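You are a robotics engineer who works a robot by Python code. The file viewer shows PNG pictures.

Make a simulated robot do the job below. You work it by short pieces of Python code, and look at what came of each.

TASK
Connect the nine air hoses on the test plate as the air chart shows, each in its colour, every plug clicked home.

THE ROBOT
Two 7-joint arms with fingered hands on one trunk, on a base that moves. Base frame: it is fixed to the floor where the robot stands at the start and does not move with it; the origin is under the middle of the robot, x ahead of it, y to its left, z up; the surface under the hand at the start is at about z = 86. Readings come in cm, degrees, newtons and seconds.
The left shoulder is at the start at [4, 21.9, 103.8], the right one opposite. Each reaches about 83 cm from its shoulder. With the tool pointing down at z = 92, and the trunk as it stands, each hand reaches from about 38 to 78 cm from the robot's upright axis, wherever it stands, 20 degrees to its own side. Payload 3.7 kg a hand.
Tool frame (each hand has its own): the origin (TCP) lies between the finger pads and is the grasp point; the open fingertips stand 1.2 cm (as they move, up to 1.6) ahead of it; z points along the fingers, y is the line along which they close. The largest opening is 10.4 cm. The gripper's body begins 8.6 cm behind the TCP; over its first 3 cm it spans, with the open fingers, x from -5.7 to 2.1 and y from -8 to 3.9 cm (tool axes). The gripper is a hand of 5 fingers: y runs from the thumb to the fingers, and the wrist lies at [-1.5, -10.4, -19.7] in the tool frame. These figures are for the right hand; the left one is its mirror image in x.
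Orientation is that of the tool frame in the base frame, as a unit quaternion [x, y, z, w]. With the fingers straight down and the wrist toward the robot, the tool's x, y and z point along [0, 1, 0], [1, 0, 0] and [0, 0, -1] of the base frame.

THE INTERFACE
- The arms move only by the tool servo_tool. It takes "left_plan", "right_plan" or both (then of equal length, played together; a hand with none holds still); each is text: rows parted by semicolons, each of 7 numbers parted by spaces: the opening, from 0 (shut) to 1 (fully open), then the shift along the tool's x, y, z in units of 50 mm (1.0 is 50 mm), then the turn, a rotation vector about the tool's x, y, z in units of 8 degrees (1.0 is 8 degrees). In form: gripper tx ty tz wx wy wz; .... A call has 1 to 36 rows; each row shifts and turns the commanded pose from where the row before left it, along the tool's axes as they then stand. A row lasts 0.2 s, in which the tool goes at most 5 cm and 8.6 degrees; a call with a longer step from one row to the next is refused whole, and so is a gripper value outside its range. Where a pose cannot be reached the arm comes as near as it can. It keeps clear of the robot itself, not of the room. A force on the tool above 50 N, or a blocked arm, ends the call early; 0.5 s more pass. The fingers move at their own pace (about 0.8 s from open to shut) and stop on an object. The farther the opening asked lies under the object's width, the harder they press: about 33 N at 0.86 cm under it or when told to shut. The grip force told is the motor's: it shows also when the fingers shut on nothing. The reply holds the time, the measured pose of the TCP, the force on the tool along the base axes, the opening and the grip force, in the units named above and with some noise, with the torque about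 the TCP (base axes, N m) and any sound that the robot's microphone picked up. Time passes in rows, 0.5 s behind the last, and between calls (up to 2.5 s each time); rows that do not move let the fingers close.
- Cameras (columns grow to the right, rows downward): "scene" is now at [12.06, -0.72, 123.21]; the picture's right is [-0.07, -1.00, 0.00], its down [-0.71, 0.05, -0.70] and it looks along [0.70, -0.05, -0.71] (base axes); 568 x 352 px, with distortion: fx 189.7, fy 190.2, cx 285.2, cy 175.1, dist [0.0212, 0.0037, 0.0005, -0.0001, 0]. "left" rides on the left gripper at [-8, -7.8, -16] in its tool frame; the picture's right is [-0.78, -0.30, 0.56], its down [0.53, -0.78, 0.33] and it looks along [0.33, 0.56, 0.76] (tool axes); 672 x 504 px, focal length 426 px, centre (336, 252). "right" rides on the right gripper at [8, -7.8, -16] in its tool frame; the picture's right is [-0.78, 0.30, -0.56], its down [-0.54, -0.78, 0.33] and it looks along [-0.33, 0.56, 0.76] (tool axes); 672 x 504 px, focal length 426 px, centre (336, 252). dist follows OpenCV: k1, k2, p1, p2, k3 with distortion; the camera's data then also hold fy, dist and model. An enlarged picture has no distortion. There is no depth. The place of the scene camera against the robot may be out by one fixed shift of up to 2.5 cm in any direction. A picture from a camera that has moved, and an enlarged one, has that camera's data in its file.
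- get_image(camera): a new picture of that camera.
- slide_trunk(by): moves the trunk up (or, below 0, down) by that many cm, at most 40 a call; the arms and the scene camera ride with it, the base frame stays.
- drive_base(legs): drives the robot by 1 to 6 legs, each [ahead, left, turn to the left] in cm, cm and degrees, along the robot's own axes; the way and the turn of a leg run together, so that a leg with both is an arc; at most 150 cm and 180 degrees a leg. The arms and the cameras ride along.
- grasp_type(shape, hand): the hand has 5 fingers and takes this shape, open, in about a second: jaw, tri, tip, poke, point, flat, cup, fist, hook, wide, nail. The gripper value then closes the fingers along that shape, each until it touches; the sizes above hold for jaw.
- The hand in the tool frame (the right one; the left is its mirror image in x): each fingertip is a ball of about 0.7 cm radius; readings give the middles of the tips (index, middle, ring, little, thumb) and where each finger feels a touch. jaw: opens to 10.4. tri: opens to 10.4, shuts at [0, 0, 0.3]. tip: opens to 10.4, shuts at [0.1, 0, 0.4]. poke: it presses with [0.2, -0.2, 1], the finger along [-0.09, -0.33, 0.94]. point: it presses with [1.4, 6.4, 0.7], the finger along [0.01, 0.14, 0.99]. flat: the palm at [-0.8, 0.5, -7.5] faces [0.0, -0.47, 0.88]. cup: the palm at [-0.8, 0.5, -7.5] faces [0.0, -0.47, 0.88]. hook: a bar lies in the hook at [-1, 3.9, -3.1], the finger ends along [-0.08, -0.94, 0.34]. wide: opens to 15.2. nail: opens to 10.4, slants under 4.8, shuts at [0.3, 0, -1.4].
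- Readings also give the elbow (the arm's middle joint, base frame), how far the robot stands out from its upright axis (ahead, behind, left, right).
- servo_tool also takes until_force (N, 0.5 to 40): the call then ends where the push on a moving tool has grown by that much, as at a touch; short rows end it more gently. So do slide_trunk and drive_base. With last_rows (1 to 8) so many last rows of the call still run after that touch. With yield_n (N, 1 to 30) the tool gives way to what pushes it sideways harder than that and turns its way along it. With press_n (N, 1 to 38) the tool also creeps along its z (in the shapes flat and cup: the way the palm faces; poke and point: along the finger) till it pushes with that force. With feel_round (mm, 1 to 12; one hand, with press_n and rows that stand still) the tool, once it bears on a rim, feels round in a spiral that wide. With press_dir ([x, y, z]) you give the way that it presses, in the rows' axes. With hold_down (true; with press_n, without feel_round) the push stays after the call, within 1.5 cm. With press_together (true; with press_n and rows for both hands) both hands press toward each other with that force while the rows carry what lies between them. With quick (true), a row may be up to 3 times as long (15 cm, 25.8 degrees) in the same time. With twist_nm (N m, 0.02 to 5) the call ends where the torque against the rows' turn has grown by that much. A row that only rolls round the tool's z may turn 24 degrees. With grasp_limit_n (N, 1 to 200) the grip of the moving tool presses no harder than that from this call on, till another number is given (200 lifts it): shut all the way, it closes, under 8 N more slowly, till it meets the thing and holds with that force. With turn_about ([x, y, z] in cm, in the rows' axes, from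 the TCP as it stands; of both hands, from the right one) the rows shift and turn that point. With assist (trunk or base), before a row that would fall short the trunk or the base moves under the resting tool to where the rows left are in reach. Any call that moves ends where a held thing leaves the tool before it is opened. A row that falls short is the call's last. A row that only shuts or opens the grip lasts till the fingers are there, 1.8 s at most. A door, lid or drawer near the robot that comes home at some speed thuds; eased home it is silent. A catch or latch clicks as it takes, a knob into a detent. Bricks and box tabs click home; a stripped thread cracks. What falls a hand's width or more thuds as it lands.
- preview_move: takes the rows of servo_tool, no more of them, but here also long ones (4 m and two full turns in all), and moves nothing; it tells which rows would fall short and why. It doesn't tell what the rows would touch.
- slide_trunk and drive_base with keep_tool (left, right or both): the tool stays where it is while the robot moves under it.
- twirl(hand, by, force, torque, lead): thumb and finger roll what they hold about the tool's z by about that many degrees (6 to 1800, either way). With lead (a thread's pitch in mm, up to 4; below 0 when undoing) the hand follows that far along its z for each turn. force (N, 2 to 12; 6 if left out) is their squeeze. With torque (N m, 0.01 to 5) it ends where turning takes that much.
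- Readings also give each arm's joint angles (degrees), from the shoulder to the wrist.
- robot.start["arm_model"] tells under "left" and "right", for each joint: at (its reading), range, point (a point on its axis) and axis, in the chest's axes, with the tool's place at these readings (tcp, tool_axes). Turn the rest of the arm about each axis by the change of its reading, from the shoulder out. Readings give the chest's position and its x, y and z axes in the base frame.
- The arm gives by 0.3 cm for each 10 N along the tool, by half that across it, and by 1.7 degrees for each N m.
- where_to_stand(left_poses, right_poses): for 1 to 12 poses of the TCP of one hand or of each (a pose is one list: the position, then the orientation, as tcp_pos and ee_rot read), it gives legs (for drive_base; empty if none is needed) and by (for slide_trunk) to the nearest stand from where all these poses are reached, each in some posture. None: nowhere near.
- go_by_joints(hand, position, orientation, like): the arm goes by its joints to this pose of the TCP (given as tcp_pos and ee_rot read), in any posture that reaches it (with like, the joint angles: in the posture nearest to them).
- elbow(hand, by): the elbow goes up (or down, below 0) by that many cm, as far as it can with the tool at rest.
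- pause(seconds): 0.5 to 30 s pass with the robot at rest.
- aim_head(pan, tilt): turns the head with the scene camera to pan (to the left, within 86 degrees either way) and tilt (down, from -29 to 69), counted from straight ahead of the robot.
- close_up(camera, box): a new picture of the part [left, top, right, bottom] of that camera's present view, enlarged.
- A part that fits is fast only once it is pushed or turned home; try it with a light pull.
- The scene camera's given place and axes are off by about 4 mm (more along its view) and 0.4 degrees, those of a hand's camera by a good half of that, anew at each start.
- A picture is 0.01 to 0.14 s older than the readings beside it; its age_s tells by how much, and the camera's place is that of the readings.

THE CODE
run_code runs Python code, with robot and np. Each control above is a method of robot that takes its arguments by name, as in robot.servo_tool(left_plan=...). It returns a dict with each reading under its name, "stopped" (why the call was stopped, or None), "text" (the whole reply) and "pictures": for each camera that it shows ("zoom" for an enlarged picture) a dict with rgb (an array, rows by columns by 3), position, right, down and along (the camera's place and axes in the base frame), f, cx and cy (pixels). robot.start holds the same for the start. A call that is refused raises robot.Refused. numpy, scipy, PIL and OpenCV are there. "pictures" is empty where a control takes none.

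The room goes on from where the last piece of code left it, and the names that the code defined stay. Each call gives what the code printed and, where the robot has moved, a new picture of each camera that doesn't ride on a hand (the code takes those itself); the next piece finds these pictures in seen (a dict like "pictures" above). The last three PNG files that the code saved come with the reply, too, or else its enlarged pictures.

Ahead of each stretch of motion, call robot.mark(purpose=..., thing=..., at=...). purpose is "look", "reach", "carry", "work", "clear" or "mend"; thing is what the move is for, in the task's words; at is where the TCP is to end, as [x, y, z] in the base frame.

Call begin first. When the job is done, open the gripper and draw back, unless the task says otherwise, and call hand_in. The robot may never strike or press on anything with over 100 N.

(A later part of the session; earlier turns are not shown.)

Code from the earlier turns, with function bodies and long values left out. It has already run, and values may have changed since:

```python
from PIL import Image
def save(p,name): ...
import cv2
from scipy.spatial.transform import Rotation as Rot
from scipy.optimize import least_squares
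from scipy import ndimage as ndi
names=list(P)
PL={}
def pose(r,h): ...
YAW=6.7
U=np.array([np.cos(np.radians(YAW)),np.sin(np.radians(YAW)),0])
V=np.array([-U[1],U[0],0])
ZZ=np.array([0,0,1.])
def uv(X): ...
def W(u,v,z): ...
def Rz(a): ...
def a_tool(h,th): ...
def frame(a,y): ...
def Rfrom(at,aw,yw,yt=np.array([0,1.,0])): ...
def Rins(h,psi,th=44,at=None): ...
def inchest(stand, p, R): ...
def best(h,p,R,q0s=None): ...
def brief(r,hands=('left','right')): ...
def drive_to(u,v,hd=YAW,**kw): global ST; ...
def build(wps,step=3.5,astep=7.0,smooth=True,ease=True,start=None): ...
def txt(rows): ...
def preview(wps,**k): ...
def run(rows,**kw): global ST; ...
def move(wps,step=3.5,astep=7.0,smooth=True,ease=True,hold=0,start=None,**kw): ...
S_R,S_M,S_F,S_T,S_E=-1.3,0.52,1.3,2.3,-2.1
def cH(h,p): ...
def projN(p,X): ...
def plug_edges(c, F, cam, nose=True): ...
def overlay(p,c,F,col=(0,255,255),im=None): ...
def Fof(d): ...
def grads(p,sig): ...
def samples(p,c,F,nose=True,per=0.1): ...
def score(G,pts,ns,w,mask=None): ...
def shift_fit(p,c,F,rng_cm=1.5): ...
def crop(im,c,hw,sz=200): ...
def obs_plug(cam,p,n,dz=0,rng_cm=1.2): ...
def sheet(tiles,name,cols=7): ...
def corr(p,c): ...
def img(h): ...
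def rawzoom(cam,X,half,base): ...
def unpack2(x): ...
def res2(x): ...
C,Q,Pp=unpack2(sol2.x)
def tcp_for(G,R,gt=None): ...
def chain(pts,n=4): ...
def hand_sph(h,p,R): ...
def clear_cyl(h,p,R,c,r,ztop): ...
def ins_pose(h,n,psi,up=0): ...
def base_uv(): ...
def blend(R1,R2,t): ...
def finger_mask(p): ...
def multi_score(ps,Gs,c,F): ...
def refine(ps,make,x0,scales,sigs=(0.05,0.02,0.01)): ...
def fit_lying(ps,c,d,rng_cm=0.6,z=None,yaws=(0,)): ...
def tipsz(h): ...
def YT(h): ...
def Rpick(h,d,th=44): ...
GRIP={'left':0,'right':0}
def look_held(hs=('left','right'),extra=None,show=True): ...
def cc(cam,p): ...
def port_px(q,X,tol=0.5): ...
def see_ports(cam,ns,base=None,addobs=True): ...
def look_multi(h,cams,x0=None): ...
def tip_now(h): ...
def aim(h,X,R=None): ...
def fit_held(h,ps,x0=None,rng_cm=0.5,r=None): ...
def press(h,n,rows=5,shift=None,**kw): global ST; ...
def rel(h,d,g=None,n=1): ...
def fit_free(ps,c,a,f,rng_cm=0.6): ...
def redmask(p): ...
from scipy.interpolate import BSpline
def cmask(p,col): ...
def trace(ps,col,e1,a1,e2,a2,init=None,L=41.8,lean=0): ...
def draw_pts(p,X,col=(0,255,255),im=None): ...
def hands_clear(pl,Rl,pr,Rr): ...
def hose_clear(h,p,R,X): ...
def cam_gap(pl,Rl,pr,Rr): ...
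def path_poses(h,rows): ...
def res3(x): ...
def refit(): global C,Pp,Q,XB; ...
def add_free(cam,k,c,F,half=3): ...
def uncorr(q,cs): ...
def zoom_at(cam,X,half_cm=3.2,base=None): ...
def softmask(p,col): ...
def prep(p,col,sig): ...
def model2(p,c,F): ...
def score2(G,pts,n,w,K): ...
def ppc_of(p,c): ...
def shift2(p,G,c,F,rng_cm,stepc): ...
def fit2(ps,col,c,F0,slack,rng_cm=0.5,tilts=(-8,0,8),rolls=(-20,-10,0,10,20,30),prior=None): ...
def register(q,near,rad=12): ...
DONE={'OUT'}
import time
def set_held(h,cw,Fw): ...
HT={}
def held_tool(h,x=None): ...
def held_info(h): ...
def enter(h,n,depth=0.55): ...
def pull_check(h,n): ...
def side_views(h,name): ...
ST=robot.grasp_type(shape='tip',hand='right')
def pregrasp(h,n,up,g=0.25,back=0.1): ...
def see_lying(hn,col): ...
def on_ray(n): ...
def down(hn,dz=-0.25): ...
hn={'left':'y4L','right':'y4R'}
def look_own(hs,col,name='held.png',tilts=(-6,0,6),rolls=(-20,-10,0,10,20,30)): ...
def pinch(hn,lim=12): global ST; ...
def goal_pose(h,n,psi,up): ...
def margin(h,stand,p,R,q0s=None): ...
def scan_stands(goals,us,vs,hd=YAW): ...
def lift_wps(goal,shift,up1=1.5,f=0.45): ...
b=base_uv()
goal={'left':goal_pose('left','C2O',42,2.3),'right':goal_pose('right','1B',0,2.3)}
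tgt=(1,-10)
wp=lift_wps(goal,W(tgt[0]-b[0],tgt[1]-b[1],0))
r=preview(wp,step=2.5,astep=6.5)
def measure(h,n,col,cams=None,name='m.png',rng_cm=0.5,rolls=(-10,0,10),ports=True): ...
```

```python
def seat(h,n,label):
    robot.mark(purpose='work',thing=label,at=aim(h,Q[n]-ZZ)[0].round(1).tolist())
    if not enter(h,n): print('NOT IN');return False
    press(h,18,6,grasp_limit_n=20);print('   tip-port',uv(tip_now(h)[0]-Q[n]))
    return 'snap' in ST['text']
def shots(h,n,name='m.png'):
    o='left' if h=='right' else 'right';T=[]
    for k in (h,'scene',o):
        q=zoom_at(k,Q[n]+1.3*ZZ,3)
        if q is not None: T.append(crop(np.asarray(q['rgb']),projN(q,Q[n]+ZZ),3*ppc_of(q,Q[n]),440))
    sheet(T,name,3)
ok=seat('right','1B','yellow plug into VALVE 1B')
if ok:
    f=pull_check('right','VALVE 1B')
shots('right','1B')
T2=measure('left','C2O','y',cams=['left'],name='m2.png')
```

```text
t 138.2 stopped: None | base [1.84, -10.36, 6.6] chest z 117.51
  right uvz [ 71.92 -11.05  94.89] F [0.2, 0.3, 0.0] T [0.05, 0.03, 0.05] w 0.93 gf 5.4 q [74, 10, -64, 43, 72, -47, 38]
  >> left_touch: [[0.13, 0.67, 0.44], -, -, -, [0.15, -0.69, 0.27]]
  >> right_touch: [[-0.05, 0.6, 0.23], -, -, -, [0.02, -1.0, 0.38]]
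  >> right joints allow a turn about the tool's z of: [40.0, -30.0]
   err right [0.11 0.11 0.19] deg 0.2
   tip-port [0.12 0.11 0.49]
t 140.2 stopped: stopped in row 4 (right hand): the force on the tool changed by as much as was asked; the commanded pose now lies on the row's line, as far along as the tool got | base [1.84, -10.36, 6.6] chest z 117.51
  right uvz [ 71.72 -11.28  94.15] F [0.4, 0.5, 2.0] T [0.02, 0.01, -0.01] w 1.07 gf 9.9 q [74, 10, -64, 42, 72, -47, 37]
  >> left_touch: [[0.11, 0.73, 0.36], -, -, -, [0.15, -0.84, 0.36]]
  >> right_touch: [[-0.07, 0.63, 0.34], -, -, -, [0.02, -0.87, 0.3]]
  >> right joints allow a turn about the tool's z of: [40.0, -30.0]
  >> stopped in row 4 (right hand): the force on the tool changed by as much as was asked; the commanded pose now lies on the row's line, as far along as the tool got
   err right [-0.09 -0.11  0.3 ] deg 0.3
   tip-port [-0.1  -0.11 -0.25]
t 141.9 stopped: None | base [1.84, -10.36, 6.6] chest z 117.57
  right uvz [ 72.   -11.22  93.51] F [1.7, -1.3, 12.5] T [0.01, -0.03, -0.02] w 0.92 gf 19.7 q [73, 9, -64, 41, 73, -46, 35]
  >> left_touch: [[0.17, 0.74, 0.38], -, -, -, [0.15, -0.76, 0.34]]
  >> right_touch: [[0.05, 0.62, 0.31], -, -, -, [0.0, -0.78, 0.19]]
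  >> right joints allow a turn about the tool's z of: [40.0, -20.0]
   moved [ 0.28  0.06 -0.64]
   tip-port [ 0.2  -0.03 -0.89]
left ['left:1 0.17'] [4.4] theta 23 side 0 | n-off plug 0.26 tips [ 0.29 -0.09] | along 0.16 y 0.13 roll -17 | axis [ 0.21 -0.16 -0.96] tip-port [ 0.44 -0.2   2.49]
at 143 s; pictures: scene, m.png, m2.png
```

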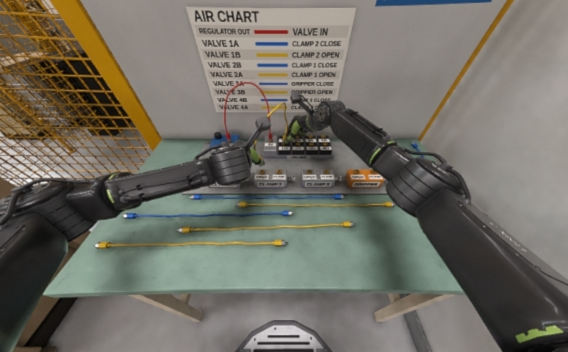

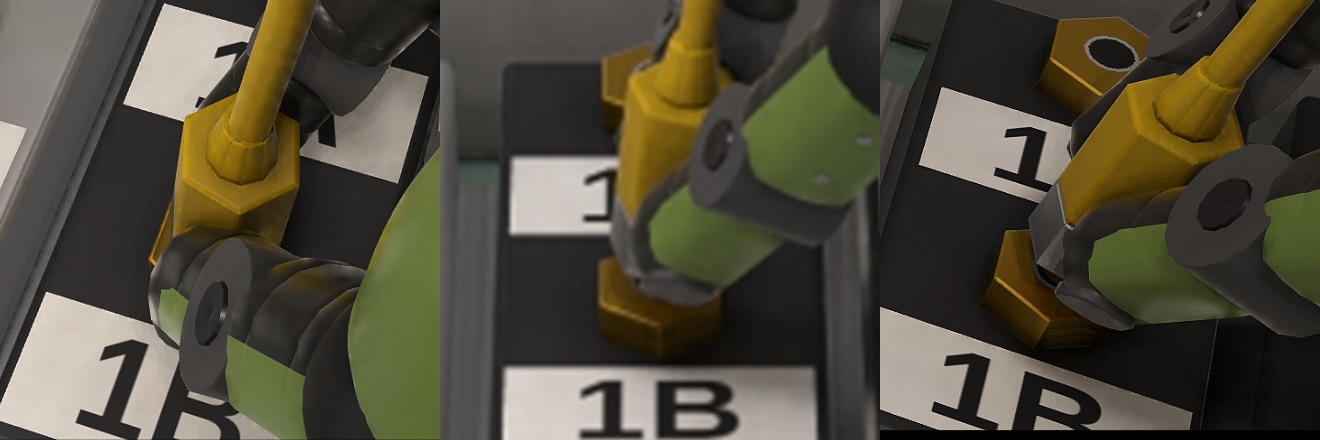

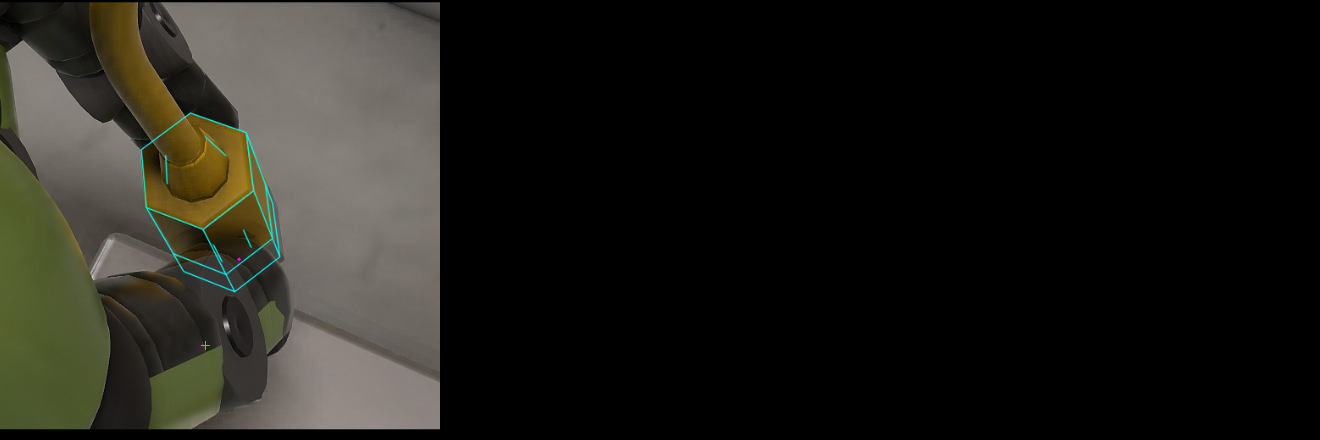

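```python
T=measure('right','1B','y',rng_cm=0.35)
c,F=HT['right'];p,R=pose(ST,'right');a=R@F[:,0];cen=p+R@c
sh=(Q['1B']-cen);sh[2]=0;sh=0.5*sh+0.5*np.r_[a[:2]*1.8,0];print('shift',uv(sh))
if np.linalg.norm(sh)>0.3: sh*=0.3/np.linalg.norm(sh)
press('right',20,7,shift=sh,grasp_limit_n=22)
ok='snap' in ST['text']
if ok: f=pull_check('right','VALVE 1B')
shots('right','1B','m2.png')
```

```text
right ['right:0 0.00', 'scene:2 0.02', 'left:1 0.07'] [4.8, 2.7, 5.7] theta 30 side 3 | n-off plug 0.05 tips [0.33 0.04] | along 0.04 y 0.24 roll 13 | axis [ 0.01  0.09 -1.  ] tip-port [ 0.28 -0.04 -0.71]
shift [-0.12  0.2   0.  ]
t 145.2 stopped: None | base [1.84, -10.36, 6.6] chest z 117.56
  right uvz [ 71.94 -11.22  92.87] F [3.1, -1.4, 18.8] T [0.01, 0.03, 0.06] w 0.95 gf 21.9 q [73, 9, -63, 40, 73, -45, 35]
  >> left_touch: [[0.02, 0.66, 0.36], -, -, -, [0.01, -0.78, 0.37]]
  >> right_touch: [[0.08, 0.71, 0.3], -, -, -, [0.01, -0.77, 0.27]]
  >> right joints allow a turn about the tool's z of: [40.0, -20.0]
  >> heard: snap
   moved [-0.06 -0.   -0.64]
t 146.3 stopped: None | base [1.84, -10.36, 6.6] chest z 117.47
  right uvz [ 71.79 -11.15  93.28] F [4.0, -0.1, -7.4] T [-0.02, -0.04, -0.02] w 0.78 gf 22.0 q [73, 10, -64, 43, 71, -47, 37]
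  >> left_touch: [[-0.01, 0.67, 0.36], -, -, -, [0.11, -0.75, 0.28]]
  >> right_touch: [[0.08, 0.7, 0.41], -, -, -, [-0.13, -0.68, 0.1]]
  >> right joints allow a turn about the tool's z of: [40.0, -30.0]
   pull 7.4 N, rose 0.41
at 147 s; pictures: scene, m.png, m2.png
```

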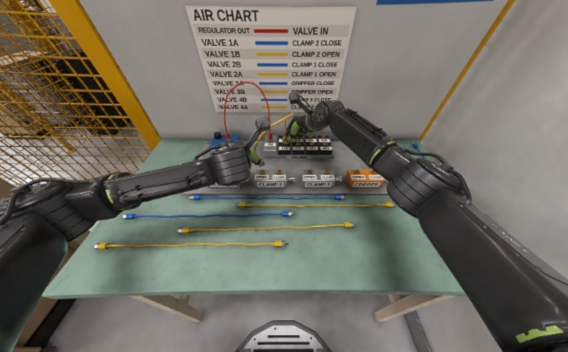

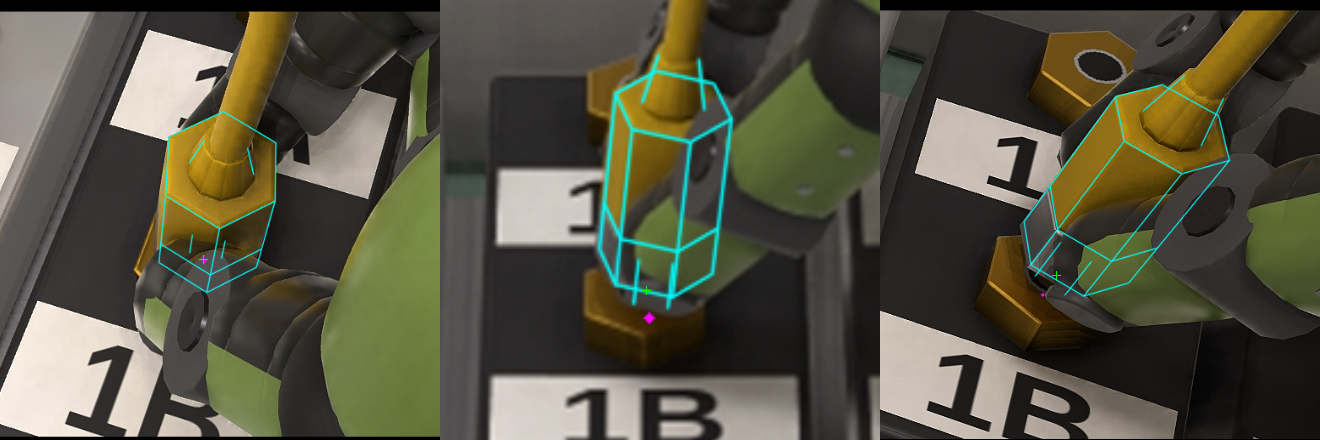

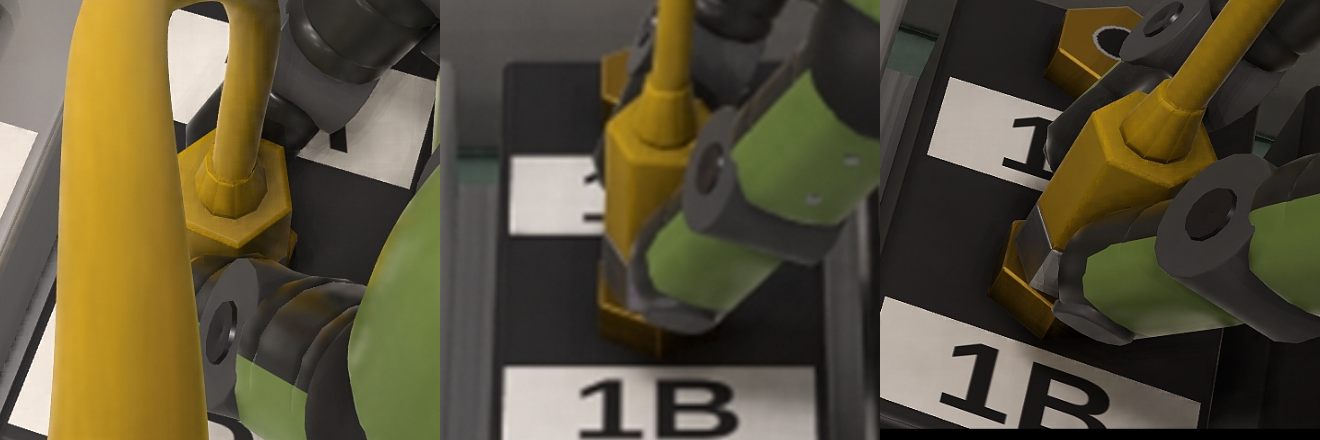

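```python
def release(h,wps,label,step=2.5,other=None):
    p,R=pose(ST,h);f=np.array(ST[h+'_force']);g=0.22
    GRIP[h]=g
    rows=build({h:[(p-R[:,2]*2.3+0.5*ZZ,R,g)]+wps},step=step)[h]
    robot.mark(purpose='clear',thing=label,at=np.round(wps[-1][0],1).tolist())
    return run({h:rel(h,f/10*np.array([0.5,0.5,1]),g=g)+rel(h,0*ZZ,g=g)+rows})
DONE.add('1B')
p,R=pose(ST,'right')
release('right',[(p+W(-2,-6,5),R,0.25),(W(60,-17,99.5),R,0.25)],'yellow plug in VALVE 1B')
T2=measure('left','C2O','y',rolls=(-15,-5,5))
a=zoom_at('scene',W(64,-7,102),13);save(a,'m2.png')
```

```text
t 150.6 stopped: None | base [1.84, -10.36, 6.6] chest z 117.52
  right uvz [ 60.16 -16.91  99.22] F [0.2, -1.0, 0.9] T [-0.02, 0.01, 0.0] w 2.43 gf 0.1 q [69, 36, -63, 91, 64, -58, 63]
  >> left_touch: [[0.01, 0.68, 0.37], -, -, -, [0.09, -0.8, 0.29]]
  >> right joints allow a turn about the tool's z of: [110.0, -100.0]
left ['left:1 0.16', 'scene:3 0.03', 'right:3 0.05'] [3.7, 0.8, 7.8] theta 24 side 1 | n-off plug 0.22 tips [ 0.29 -0.07] | along -0.01 y 0.09 roll -16 | axis [ 0.21 -0.14 -0.97] tip-port [ 0.3  -0.22  2.65]
at 151 s; pictures: scene, m.png, m2.png
```

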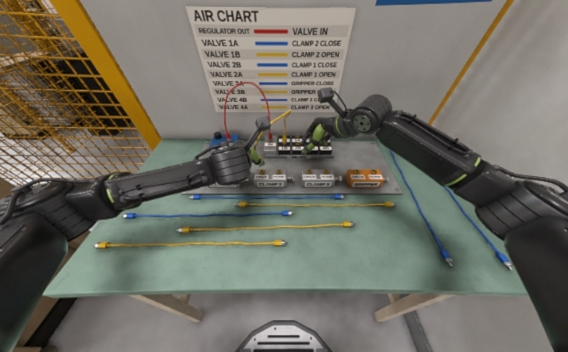

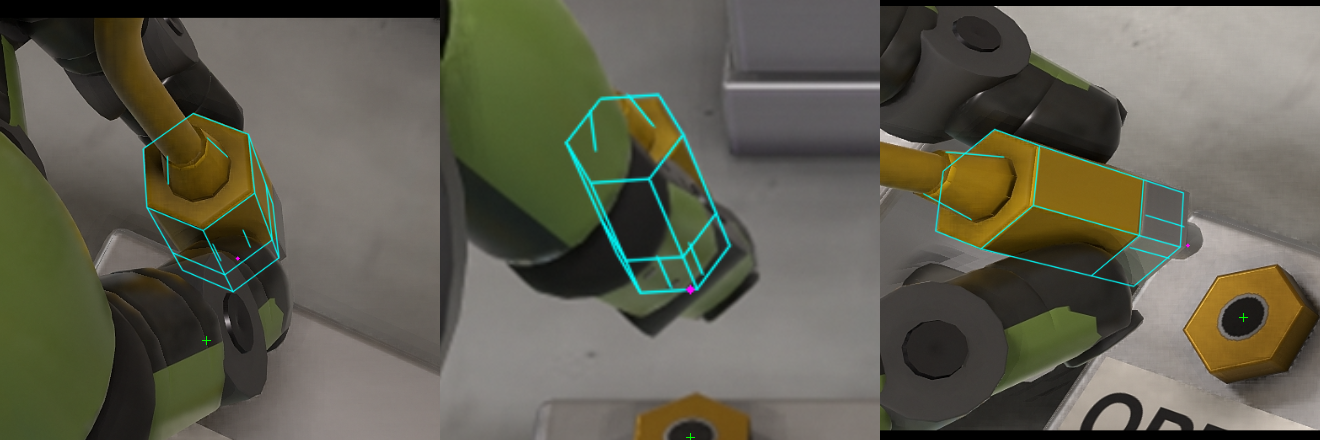

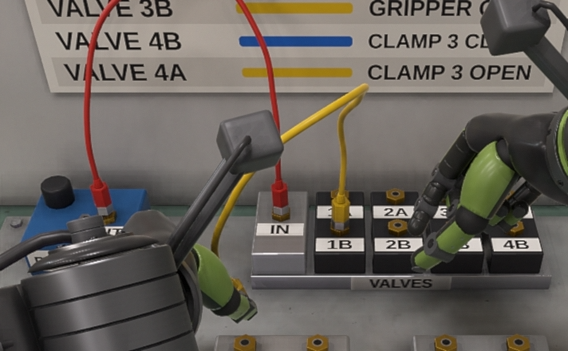

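```python
def hover(h,n,up=0.5,label=None):
    g=aim(h,Q[n]+up*ZZ)
    robot.mark(purpose='carry',thing=label or ('plug to '+n),at=g[0].round(1).tolist())
    move({h:[g]},step=1.0,astep=5)
hover('left','C2O',0.6,'yellow plug to CLAMP 2 OPEN')
T2=measure('left','C2O','y',rng_cm=0.35)
```

```text
t 152.0 stopped: None | base [1.84, -10.36, 6.6] chest z 117.52
  left uvz [56.95 -3.35 94.79] F [-0.1, 0.4, -0.1] T [-0.03, 0.0, 0.0] w 1.14 gf 5.1 q [73, 27, -78, 103, 33, -93, 120]
  >> left_touch: [[0.03, 0.55, 0.3], -, -, -, [0.02, -0.72, 0.33]]
  >> left joints allow a turn about the tool's z of: [90.0, -80.0]
   err left [-0.    0.12 -0.05] deg 0.2
left ['left:1 0.15', 'scene:4 0.02', 'right:2 0.08'] [3.5, 0.2, 6.1] theta 21 side 3 | n-off plug 0.35 tips [ 0.28 -0.05] | along -0.12 y 0.05 roll -18 | axis [ 0.06 -0.01 -1.  ] tip-port [ 0.19 -0.03  0.65]
at 152 s; pictures: scene, m.png
```

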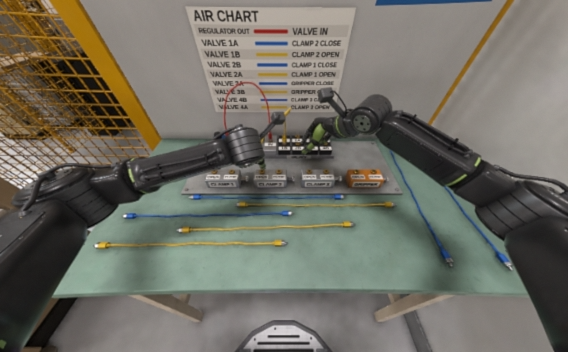

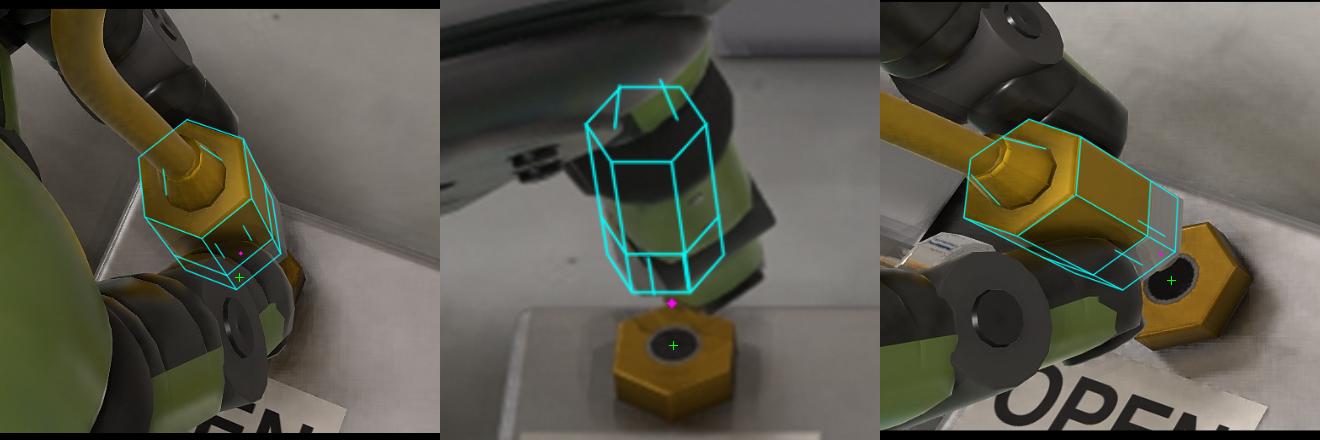

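```python
def enter(h,n,depth=0.6):
    t=tip_now(h)[0]-Q[n]
    move({h:[aim(h,Q[n]+min(0.3,t[2])*ZZ)]},step=0.5,astep=3,ease=False)
    if ST['stopped']: return False
    e=tip_now(h)[0]-Q[n];print('   tip-port',uv(e));e[2]=0
    move({h:[aim(h,Q[n]+0.1*ZZ+0.3*e),aim(h,Q[n]-depth*ZZ+0.3*e)]},step=0.3,astep=3,ease=False,until_force=4)
    e=tip_now(h)[0]-Q[n];print('   tip-port',uv(e))
    return e[2]<-0.22 and 'left the tool' not in (ST['stopped'] or '')
def seat(h,n,label):
    robot.mark(purpose='work',thing=label,at=aim(h,Q[n]-ZZ)[0].round(1).tolist())
    if not enter(h,n): print('NOT IN');return False
    press(h,20,8,grasp_limit_n=22);print('   tip-port',uv(tip_now(h)[0]-Q[n]))
    if 'snap' in ST['text']:
        f=pull_check(h,label);return f<-2
    print('NO SNAP');return False
ok=seat('left','C2O','yellow plug into CLAMP 2 OPEN');print(ok)
shots('left','C2O')
```

```text
t 152.9 stopped: None | base [1.84, -10.36, 6.6] chest z 117.52
  left uvz [57.   -3.37 94.46] F [-0.3, 0.4, -0.5] T [0.01, 0.0, -0.01] w 1.14 gf 5.7 q [73, 26, -77, 101, 37, -94, 118]
  >> left_touch: [[-0.07, 0.6, 0.29], -, -, -, [-0.05, -0.83, 0.34]]
  >> left joints allow a turn about the tool's z of: [80.0, -80.0]
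   err left [ 0.09 -0.04 -0.  ] deg 0.4
   tip-port [ 0.09 -0.05  0.3 ]
t 155.0 stopped: stopped in row 4 (left hand): the force on the tool changed by as much as was asked; the commanded pose now lies on the row's line, as far along as the tool got | base [1.84, -10.36, 6.6] chest z 117.52
  left uvz [56.92 -3.35 93.93] F [-0.5, 0.8, 0.8] T [-0.01, -0.05, 0.02] w 0.96 gf 10.2 q [73, 26, -77, 100, 36, -93, 117]
  >> left_touch: [[0.02, 0.56, 0.41], -, -, -, [0.04, -0.8, 0.27]]
  >> left joints allow a turn about the tool's z of: [90.0, -80.0]
  >> stopped in row 4 (left hand): the force on the tool changed by as much as was asked; the commanded pose now lies on the row's line, as far along as the tool got
   err left [-0.02 -0.    0.37] deg 0.2
   tip-port [ 0.01 -0.01 -0.23]
t 156.7 stopped: None | base [1.84, -10.36, 6.6] chest z 117.46
  left uvz [57.05 -3.42 92.98] F [-0.8, 1.3, 18.3] T [0.01, 0.04, -0.07] w 0.95 gf 21.9 q [71, 26, -78, 100, 34, -92, 118]
  >> left_touch: [[0.01, 0.55, 0.23], -, -, -, [0.15, -0.77, 0.21]]
  >> left joints allow a turn about the tool's z of: [90.0, -80.0]
  >> heard: snap
   moved [ 0.13 -0.07 -0.95]
   tip-port [ 0.17 -0.09 -1.18]
t 157.8 stopped: None | base [1.85, -10.36, 6.6] chest z 117.45
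  left uvz [56.96 -3.37 93.42] F [4.3, 0.3, -9.6] T [-0.01, -0.07, 0.0] w 0.85 gf 22.0 q [72, 26, -77, 100, 35, -94, 117]
  >> left_touch: [[0.0, 0.73, 0.4], -, -, -, [0.21, -0.65, 0.19]]
  >> left joints allow a turn about the tool's z of: [90.0, -80.0]
   pull 9.6 N, rose 0.44
True
at 158 s; pictures: scene, m.png
```

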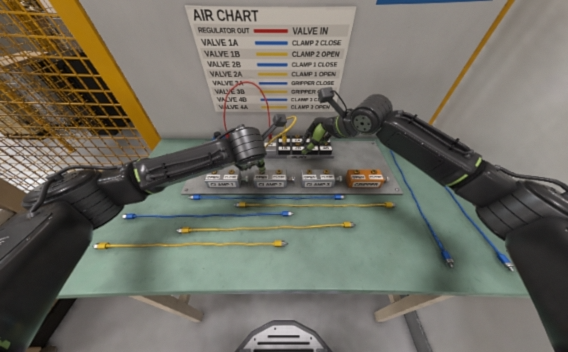

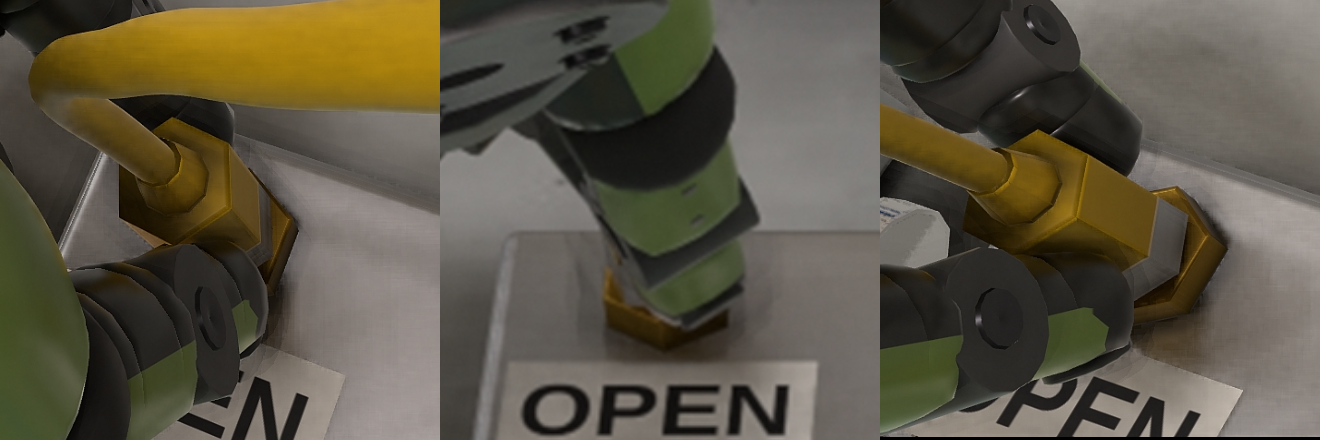

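```python
def pull_check(h,n):
    robot.mark(purpose='work',thing='light pull: '+n,at=pose(ST,h)[0].round(1).tolist())
    f=ST[h+'_force'][2];z0=pose(ST,h)[0][2]
    run({h:rel(h,(f/11.5+0.3)*ZZ,n=3)+rel(h,0*ZZ,n=2)})
    print('   pull %.1f N, rose %.2f'%(-ST[h+'_force'][2],pose(ST,h)[0][2]-z0))
    return ST[h+'_force'][2]
DONE.add('C2O')
p,R=pose(ST,'left');R2=Rins('left',15,10)
release('left',[(p+W(-5,4,3.5),R,0.25),(W(48,9,98),R2,0.25)],'yellow plug in CLAMP 2 OPEN')
HOSE={}
def views(X,half=15):
    return [zoom_at('scene',X,half),cH('left',img('left')),cH('right',img('right'))]
def trace_conn(key,col,a,b,ps,init=None,lean=0):
    X,x=trace(ps,col,Q[a]+3.4*ZZ,-ZZ,Q[b]+3.4*ZZ,-ZZ,init=init,lean=lean);HOSE[key]=(X,x,col,a,b)
    print(key,np.array([uv(t) for t in X[::7]]).round(1).tolist())
def show_hoses(ps,name='m.png'):
    ims=[]
    for q in ps:
        im=None
        for X,*_ in HOSE.values():
            X=X[(X-q['position'])@q['along']>1]
            if len(X): im=draw_pts(q,X,im=im)
        im=np.asarray(q['rgb']) if im is None else im
        ims.append(cv2.resize(im,(int(im.shape[1]*450/im.shape[0]),450)))
    Image.fromarray(np.hstack(ims)).save(name)
ps=views(W(66,-2,102))
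trace_conn('red','r','OUT','IN',ps);trace_conn('1B','y','1B','C2O',ps)
show_hoses(ps)
```

```text
t 160.6 stopped: None | base [1.84, -10.36, 6.6] chest z 117.19
  left uvz [48.27  8.97 97.53] F [-0.8, -0.3, -0.3] T [0.0, 0.02, -0.02] w 2.58 gf 0.1 q [76, 57, -74, 125, 50, -83, 85]
  >> left joints allow a turn about the tool's z of: [230.0, -100.0]
red [[73.7, 10.4, 95.0], [74.0, 10.3, 99.2], [74.8, 9.7, 103.4], [75.7, 8.2, 107.3], [76.7, 5.5, 110.4], [77.3, 1.7, 111.7], [77.1, -2.1, 110.3], [76.3, -4.4, 107.0], [75.2, -5.3, 102.9], [74.4, -5.4, 98.7]]
1B [[72.0, -10.9, 95.0], [71.0, -11.2, 99.1], [70.9, -11.1, 103.8], [69.6, -10.9, 107.6], [66.1, -12.1, 108.7], [62.3, -13.8, 107.6], [58.9, -11.9, 106.7], [57.0, -8.6, 105.1], [56.3, -5.5, 102.4], [56.6, -3.8, 98.6]]
at 161 s; pictures: scene, m.png
```

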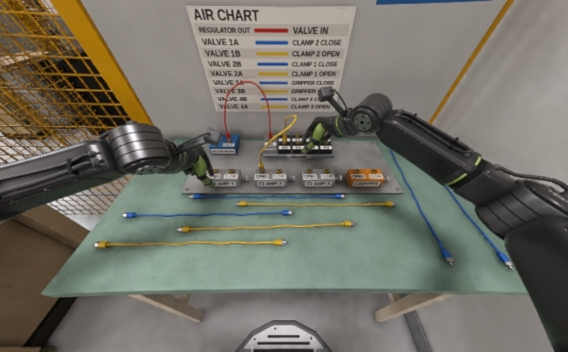

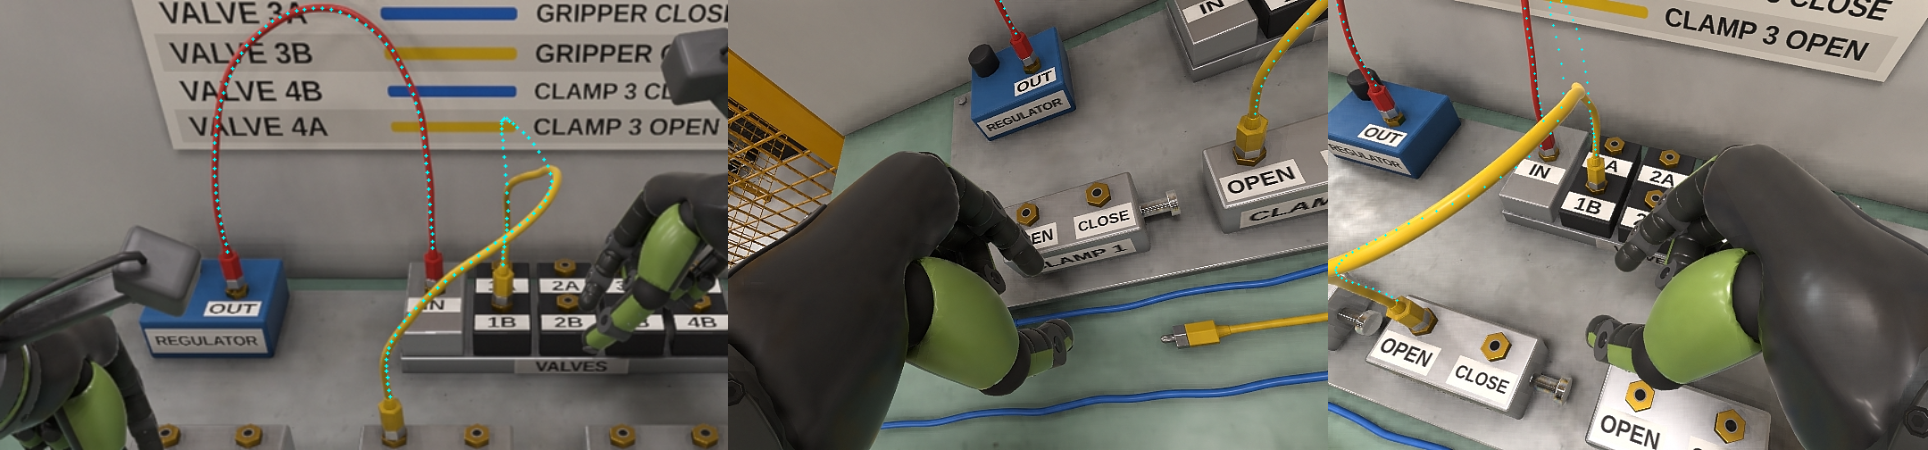

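```python
NS=20;LH=41.9
def rodshape(th,e1,F1):
    Rs=Rot.from_rotvec(th.reshape(-1,3)).as_matrix();R=F1.copy();X=[e1]
    for i in range(NS):
        R=R@Rs[i];X.append(X[-1]+R[:,0]*LH/NS)
    return np.array(X),R@Rs[NS]
_wj=np.ones(NS+1);_wj[[0,-1]]=1.2
def rod(e1,y1,e2,y2,th0=None,g=0.0004,kt=1.0,t1=ZZ,t2=-ZZ,obst=None,extra=None):
    """from plug 1 (hose leaves along t1) to plug 2 (arrives along t2); y: pinch axes; g = weight per length / EI (1/cm^3)"""
    F1=frame(t1,y1);F2=frame(t2,y2);ds=LH/NS;W3=np.sqrt(np.array([kt,1,1])/ds)
    def f(th,w):
        X,R=rodshape(th,e1,F1)
        r=[(th.reshape(-1,3)*W3*_wj[:,None]).ravel(),np.sqrt(2*g*ds*(X[:,2]-40)),w*(X[-1]-e2),10*w*Rot.from_matrix(F2.T@R).as_rotvec()]
        if extra: r.append(extra(X))
        return np.concatenate(r)
    o=least_squares(f,th0,args=(1.0,),max_nfev=60)
    return rodshape(o.x,e1,F1)[0],o.x
def rod_conn(pR,psiR,pL,psiL,steps=6,**k):
    """continuation from the untwisted arch between the two points"""
    d=pL-pR;phi=np.degrees(np.arctan2(-(d@U),d@V))
    F1=frame(ZZ,Rz(phi)@U);sgn=np.sign(np.cross(ZZ,d)@F1[:,1])
    th=np.tile([0,sgn*np.pi/(NS+1),0],NS+1).astype(float)
    for s in np.linspace(0,1,steps):
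        X,th=rod(pR,Rz(phi+(psiR-phi)*s)@U,pL,Rz(phi+(psiL-phi)*s)@U,th,**k)
    return X,th
def dense(X,n=70):
    from scipy.interpolate import CubicSpline
    return CubicSpline(np.linspace(0,1,len(X)),X)(np.linspace(0,1,n))
t0=time.time();im=None
top=lambda n:Q[n]+3.4*ZZ
for g,col in ((0.0002,(0,255,255)),(0.001,(255,0,255)),(0.002,(0,255,0))):
    X,th=rod_conn(top('1B'),0,top('C2O'),42,g=g);print(g,np.array([uv(t) for t in X[::2]]).round(1).tolist())
    im=draw_pts(ps[0],dense(X),col,im)
    Xr,_=rod_conn(top('IN'),0,top('OUT'),40,g=g);im=draw_pts(ps[0],dense(Xr),col,im);print('red',uv(Xr[10]))
print(time.time()-t0)
Image.fromarray(cv2.resize(im,None,fx=2,fy=2)).save('m.png')
```

```text
0.0002 [[72.0, -10.9, 95.0], [72.0, -11.1, 99.2], [71.6, -11.2, 103.4], [70.4, -10.7, 107.3], [68.0, -9.3, 110.4], [64.6, -7.2, 111.6], [61.2, -5.1, 110.4], [58.7, -3.8, 107.3], [57.5, -3.3, 103.4], [57.1, -3.4, 99.2], [57.2, -3.6, 95.0]]
red [ 73.92   2.47 111.69]
0.001 [[72.0, -10.9, 95.0], [72.7, -10.3, 99.1], [73.8, -8.4, 102.6], [74.2, -5.4, 105.4], [72.9, -1.8, 107.1], [69.8, 1.0, 107.4], [66.0, 2.1, 106.5], [62.3, 1.4, 104.7], [59.5, -0.5, 102.2], [57.8, -2.5, 99.0], [57.2, -3.6, 95.0]]
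red [ 83.09   3.19 108.15]
0.002 [[72.0, -10.9, 95.0], [73.8, -8.9, 97.9], [76.2, -5.5, 97.4], [77.0, -2.2, 95.0], [75.7, 0.9, 92.5], [72.5, 3.1, 91.4], [68.5, 3.9, 92.3], [65.1, 3.1, 94.6], [62.1, 1.3, 96.9], [59.2, -1.5, 97.7], [57.2, -3.6, 95.0]]
red [87.13  3.93 91.61]
20.202040195465088
at 161 s; pictures: m.png
```

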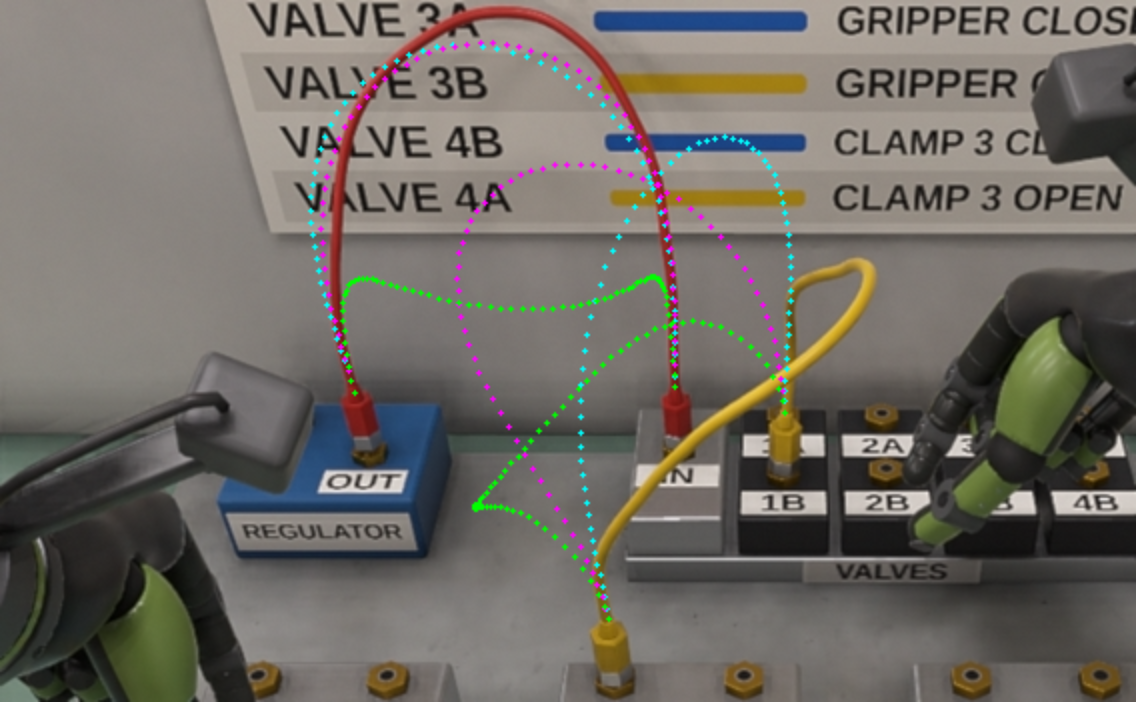

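```python
def trace_conn(key,col,a,b,ps,n_try=10,prev=True,verbose=True):
    e1,e2=top(a),top(b);K=11;kn=np.r_[[0]*3,np.linspace(0,1,K-2),[1]*3];B=BSpline.design_matrix(np.linspace(0,1,70),kn,3).toarray()
    DT=[ndi.distance_transform_edt(~cmask(p,col)) for p in ps]
    def cps(x): return np.vstack([e1,e1+ZZ*1.55,x.reshape(-1,3),e2+ZZ*1.55,e2])
    def f(x,sc,wv):
        X=B@cps(x);r=[]
        for p,D,w_ in zip(ps,DT,wv):
            z=(X-p['position'])@p['along'];px=projN(p,X)
            ok=(z>2)&(px[:,0]>0)&(px[:,0]<D.shape[1]-1)&(px[:,1]>0)&(px[:,1]<D.shape[0]-1)
            d=ndi.map_coordinates(D,[px[:,1],px[:,0]],order=1,mode='nearest')*np.abs(z)/p['f']
            r.append(w_*np.where(ok,np.tanh(d/sc)*sc*2,0.15))
        seg=np.linalg.norm(np.diff(X,axis=0),axis=1)
        r.append((seg-LH/69)*5);r.append(np.diff(X,2,axis=0).ravel()*8)
        return np.concatenate(r)
    s=np.linspace(0,1,K-2)[1:-1];ch=np.linalg.norm(e2-e1);hh=np.sqrt(max(LH**2-ch*ch,1))/2.35;d=(e2-e1)/ch;n=np.cross(ZZ,d)
    inits=[HOSE[key][1]] if prev and key in HOSE else []
    for lean,al in [(0,0),(25,0),(-25,0),(25,5),(-25,5),(25,-5),(-25,-5),(55,0),(-55,0),(0,5),(0,-5)][:n_try]:
        up=ZZ*np.cos(np.radians(lean))+n*np.sin(np.radians(lean))
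        inits.append((e1+(e2-e1)*((1-np.cos(np.pi*s))/2)[:,None]+np.outer(np.sin(np.pi*s),up*hh+al*d)).ravel())
    res_=[];wv=[1]+[0.7]*(len(ps)-1)
    for x in inits:
        for sc in (2.5,0.6): o=least_squares(f,x,args=(sc,wv),diff_step=1e-3,max_nfev=15);x=o.x
        res_.append((o.cost,x))
    cst,x=min(res_,key=lambda t:t[0]);X=B@cps(x);HOSE[key]=(X,x,col,a,b)
    if verbose: print(key,'%.1f'%cst,np.array([uv(t) for t in X[::7]]).round(1).tolist())
t0=time.time();trace_conn('1B','y','1B','C2O',ps,11);print(time.time()-t0)
show_hoses(ps)
```

```text
1B 4.5 [[72.0, -10.9, 95.0], [71.5, -11.1, 99.1], [69.6, -11.5, 102.8], [66.7, -12.6, 105.6], [63.2, -13.9, 107.6], [59.3, -13.5, 108.5], [56.2, -11.0, 107.7], [55.1, -7.8, 105.5], [55.6, -5.1, 102.3], [56.6, -3.8, 98.5]]
3.1015267372131348
at 161 s; pictures: m.png
```

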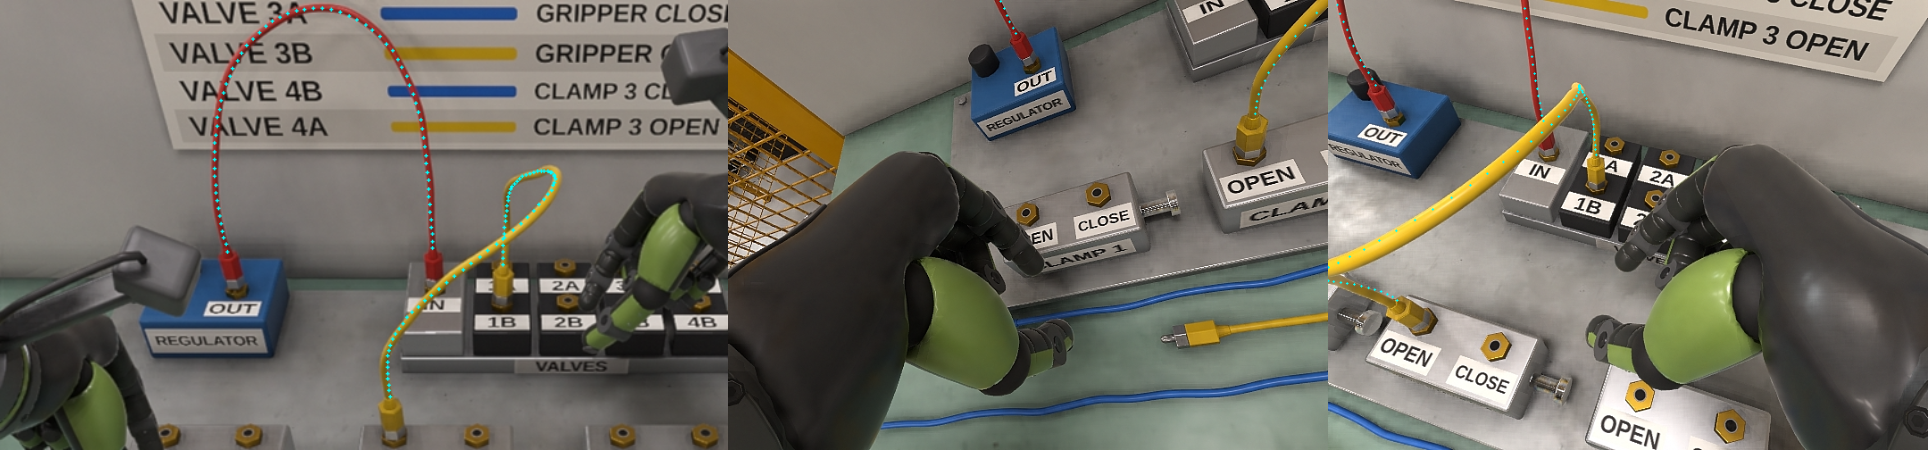

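```python
BOX=[(69.3,79.5,-29.2,-2.8,91.1),(70.3,78.5,7.3,17.5,91.1),(54,58.8,2,14.5,91.1),(54,58.8,-13.5,-1,91.1),(54,58.8,-29,-16.5,91.1),(54,58.8,-44.5,-32,91.1),(51.8,82,-50,23,86.8),(23.4,83,-69,43,85.97)]
def obst(skip=()):
    X=[];r=[];lab=[]
    for k,(P_,*_) in HOSE.items():
        if k in skip: continue
        X+=list(P_);r+=[0.27]*len(P_);lab+=['hose '+k]*len(P_)
    for n in names:
        if n in skip: continue
        if n in DONE:
            for z in (0.5,1.2,1.9,2.8): X.append(Q[n]+z*ZZ);r.append(0.8 if z<2.5 else 0.45);lab.append('plug '+n)
        else: X.append(Q[n]-0.75*ZZ);r.append(0.95);lab.append('port '+n)
    X.append(W(75.8,15.2,92.2));r.append(1.8);lab.append('knob')
    return np.array(X),np.array(r),lab
def clearance(h,p,R,skip=(),ob=None,boxes=True,detail=False):
    A,ra=hand_sph(h,p,R);X,r,lab=ob or obst(skip)
    D=np.linalg.norm(A[:,None]-X[None],axis=2)-ra[:,None]-r[None];i,j=np.unravel_index(D.argmin(),D.shape);out=[(D[i,j],lab[j],i)]
    a=np.stack([A@U,A@V,A[:,2]],1)
    d=83.0-a[:,0]-ra;out.append((d.min(),'wall',d.argmin()))
    if boxes:
      for b in BOX[:-1]:
        d=np.linalg.norm(np.maximum(0,np.stack([np.maximum(b[0]-a[:,0],a[:,0]-b[1]),np.maximum(b[2]-a[:,1],a[:,1]-b[3]),a[:,2]-b[4]],1)),axis=1)-ra;out.append((d.min(),'block',d.argmin()))
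    d,l,i=min(out,key=lambda t:t[0]);return '%.1f %s s%d'%(d,l,i) if detail else round(float(d),1)
def nominal(h,n,psi,th=34,up=-1.0):
    R=Rins(h,psi,th);return Q[n]+(up+2.45)*ZZ-R@np.array([0,0,0.33]),R
for psi in (45,55,65,75,85,95): print('C2C',psi,[clearance('left',*nominal('left','C2C',psi,th),skip=('C2C',),detail=True) for th in (26,35)])
for psi in (-20,-10,0,10,20): print('1A',psi,[clearance('right',*nominal('right','1A',psi,th),skip=('1A',),detail=True) for th in (26,35)])
gs=[('left',nominal('left','C2C',75,32)),('right',nominal('right','1A',5,34))]
for hd in (15,30,40):
    print('heading',hd);scan_stands(gs,(0,4,8),(-18,-26,-34,-42),YAW+hd)
```

```text
C2C 45 ['-1.3 hose 1B s13', '-0.9 hose 1B s13']
C2C 55 ['-1.0 hose 1B s13', '-1.0 hose 1B s11']
C2C 65 ['-0.6 hose 1B s11', '-0.3 hose 1B s11']
C2C 75 ['-0.2 hose 1B s11', '0.3 hose 1B s7']
C2C 85 ['0.4 hose 1B s11', '0.7 hose 1B s7']
C2C 95 ['1.0 hose 1B s7', '1.2 block s0']
1A -20 ['-1.2 hose 1B s73', '-0.1 hose 1B s22']
1A -10 ['0.2 hose 1B s22', '0.6 hose 1B s21']
1A 0 ['0.8 hose 1B s21', '1.0 plug 1B s19']
1A 10 ['1.2 block s0', '1.1 wall s39']
1A 20 ['0.4 wall s63', '0.1 wall s63']
heading 15
0 [(-18, [-99, 28]), (-26, [15, -99]), (-34, [21, -99]), (-42, [29, -99])]
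4 [(-18, [-99, 49]), (-26, [9, 35]), (-34, [16, -99]), (-42, [25, -99])]
8 [(-18, [-99, 56]), (-26, [3, 43]), (-34, [11, -99]), (-42, [21, -99])]
heading 30
0 [(-18, [-99, 59]), (-26, [-99, 50]), (-34, [-99, 30]), (-42, [33, -99])]
4 [(-18, [-99, 69]), (-26, [-99, 64]), (-34, [24, 50]), (-42, [32, 23])]
8 [(-18, [-99, 57]), (-26, [-99, 64]), (-34, [18, 54]), (-42, [27, 38])]
heading 40
0 [(-18, [-99, 71]), (-26, [-99, 64]), (-34, [-99, 52]), (-42, [-99, 28])]
4 [(-18, [-99, 59]), (-26, [-99, 65]), (-34, [-99, 67]), (-42, [-99, 50])]
8 [(-18, [-99, 48]), (-26, [-99, 54]), (-34, [-99, 63]), (-42, [32, 57])]
at 161 s; pictures: none, as the robot has not moved
```

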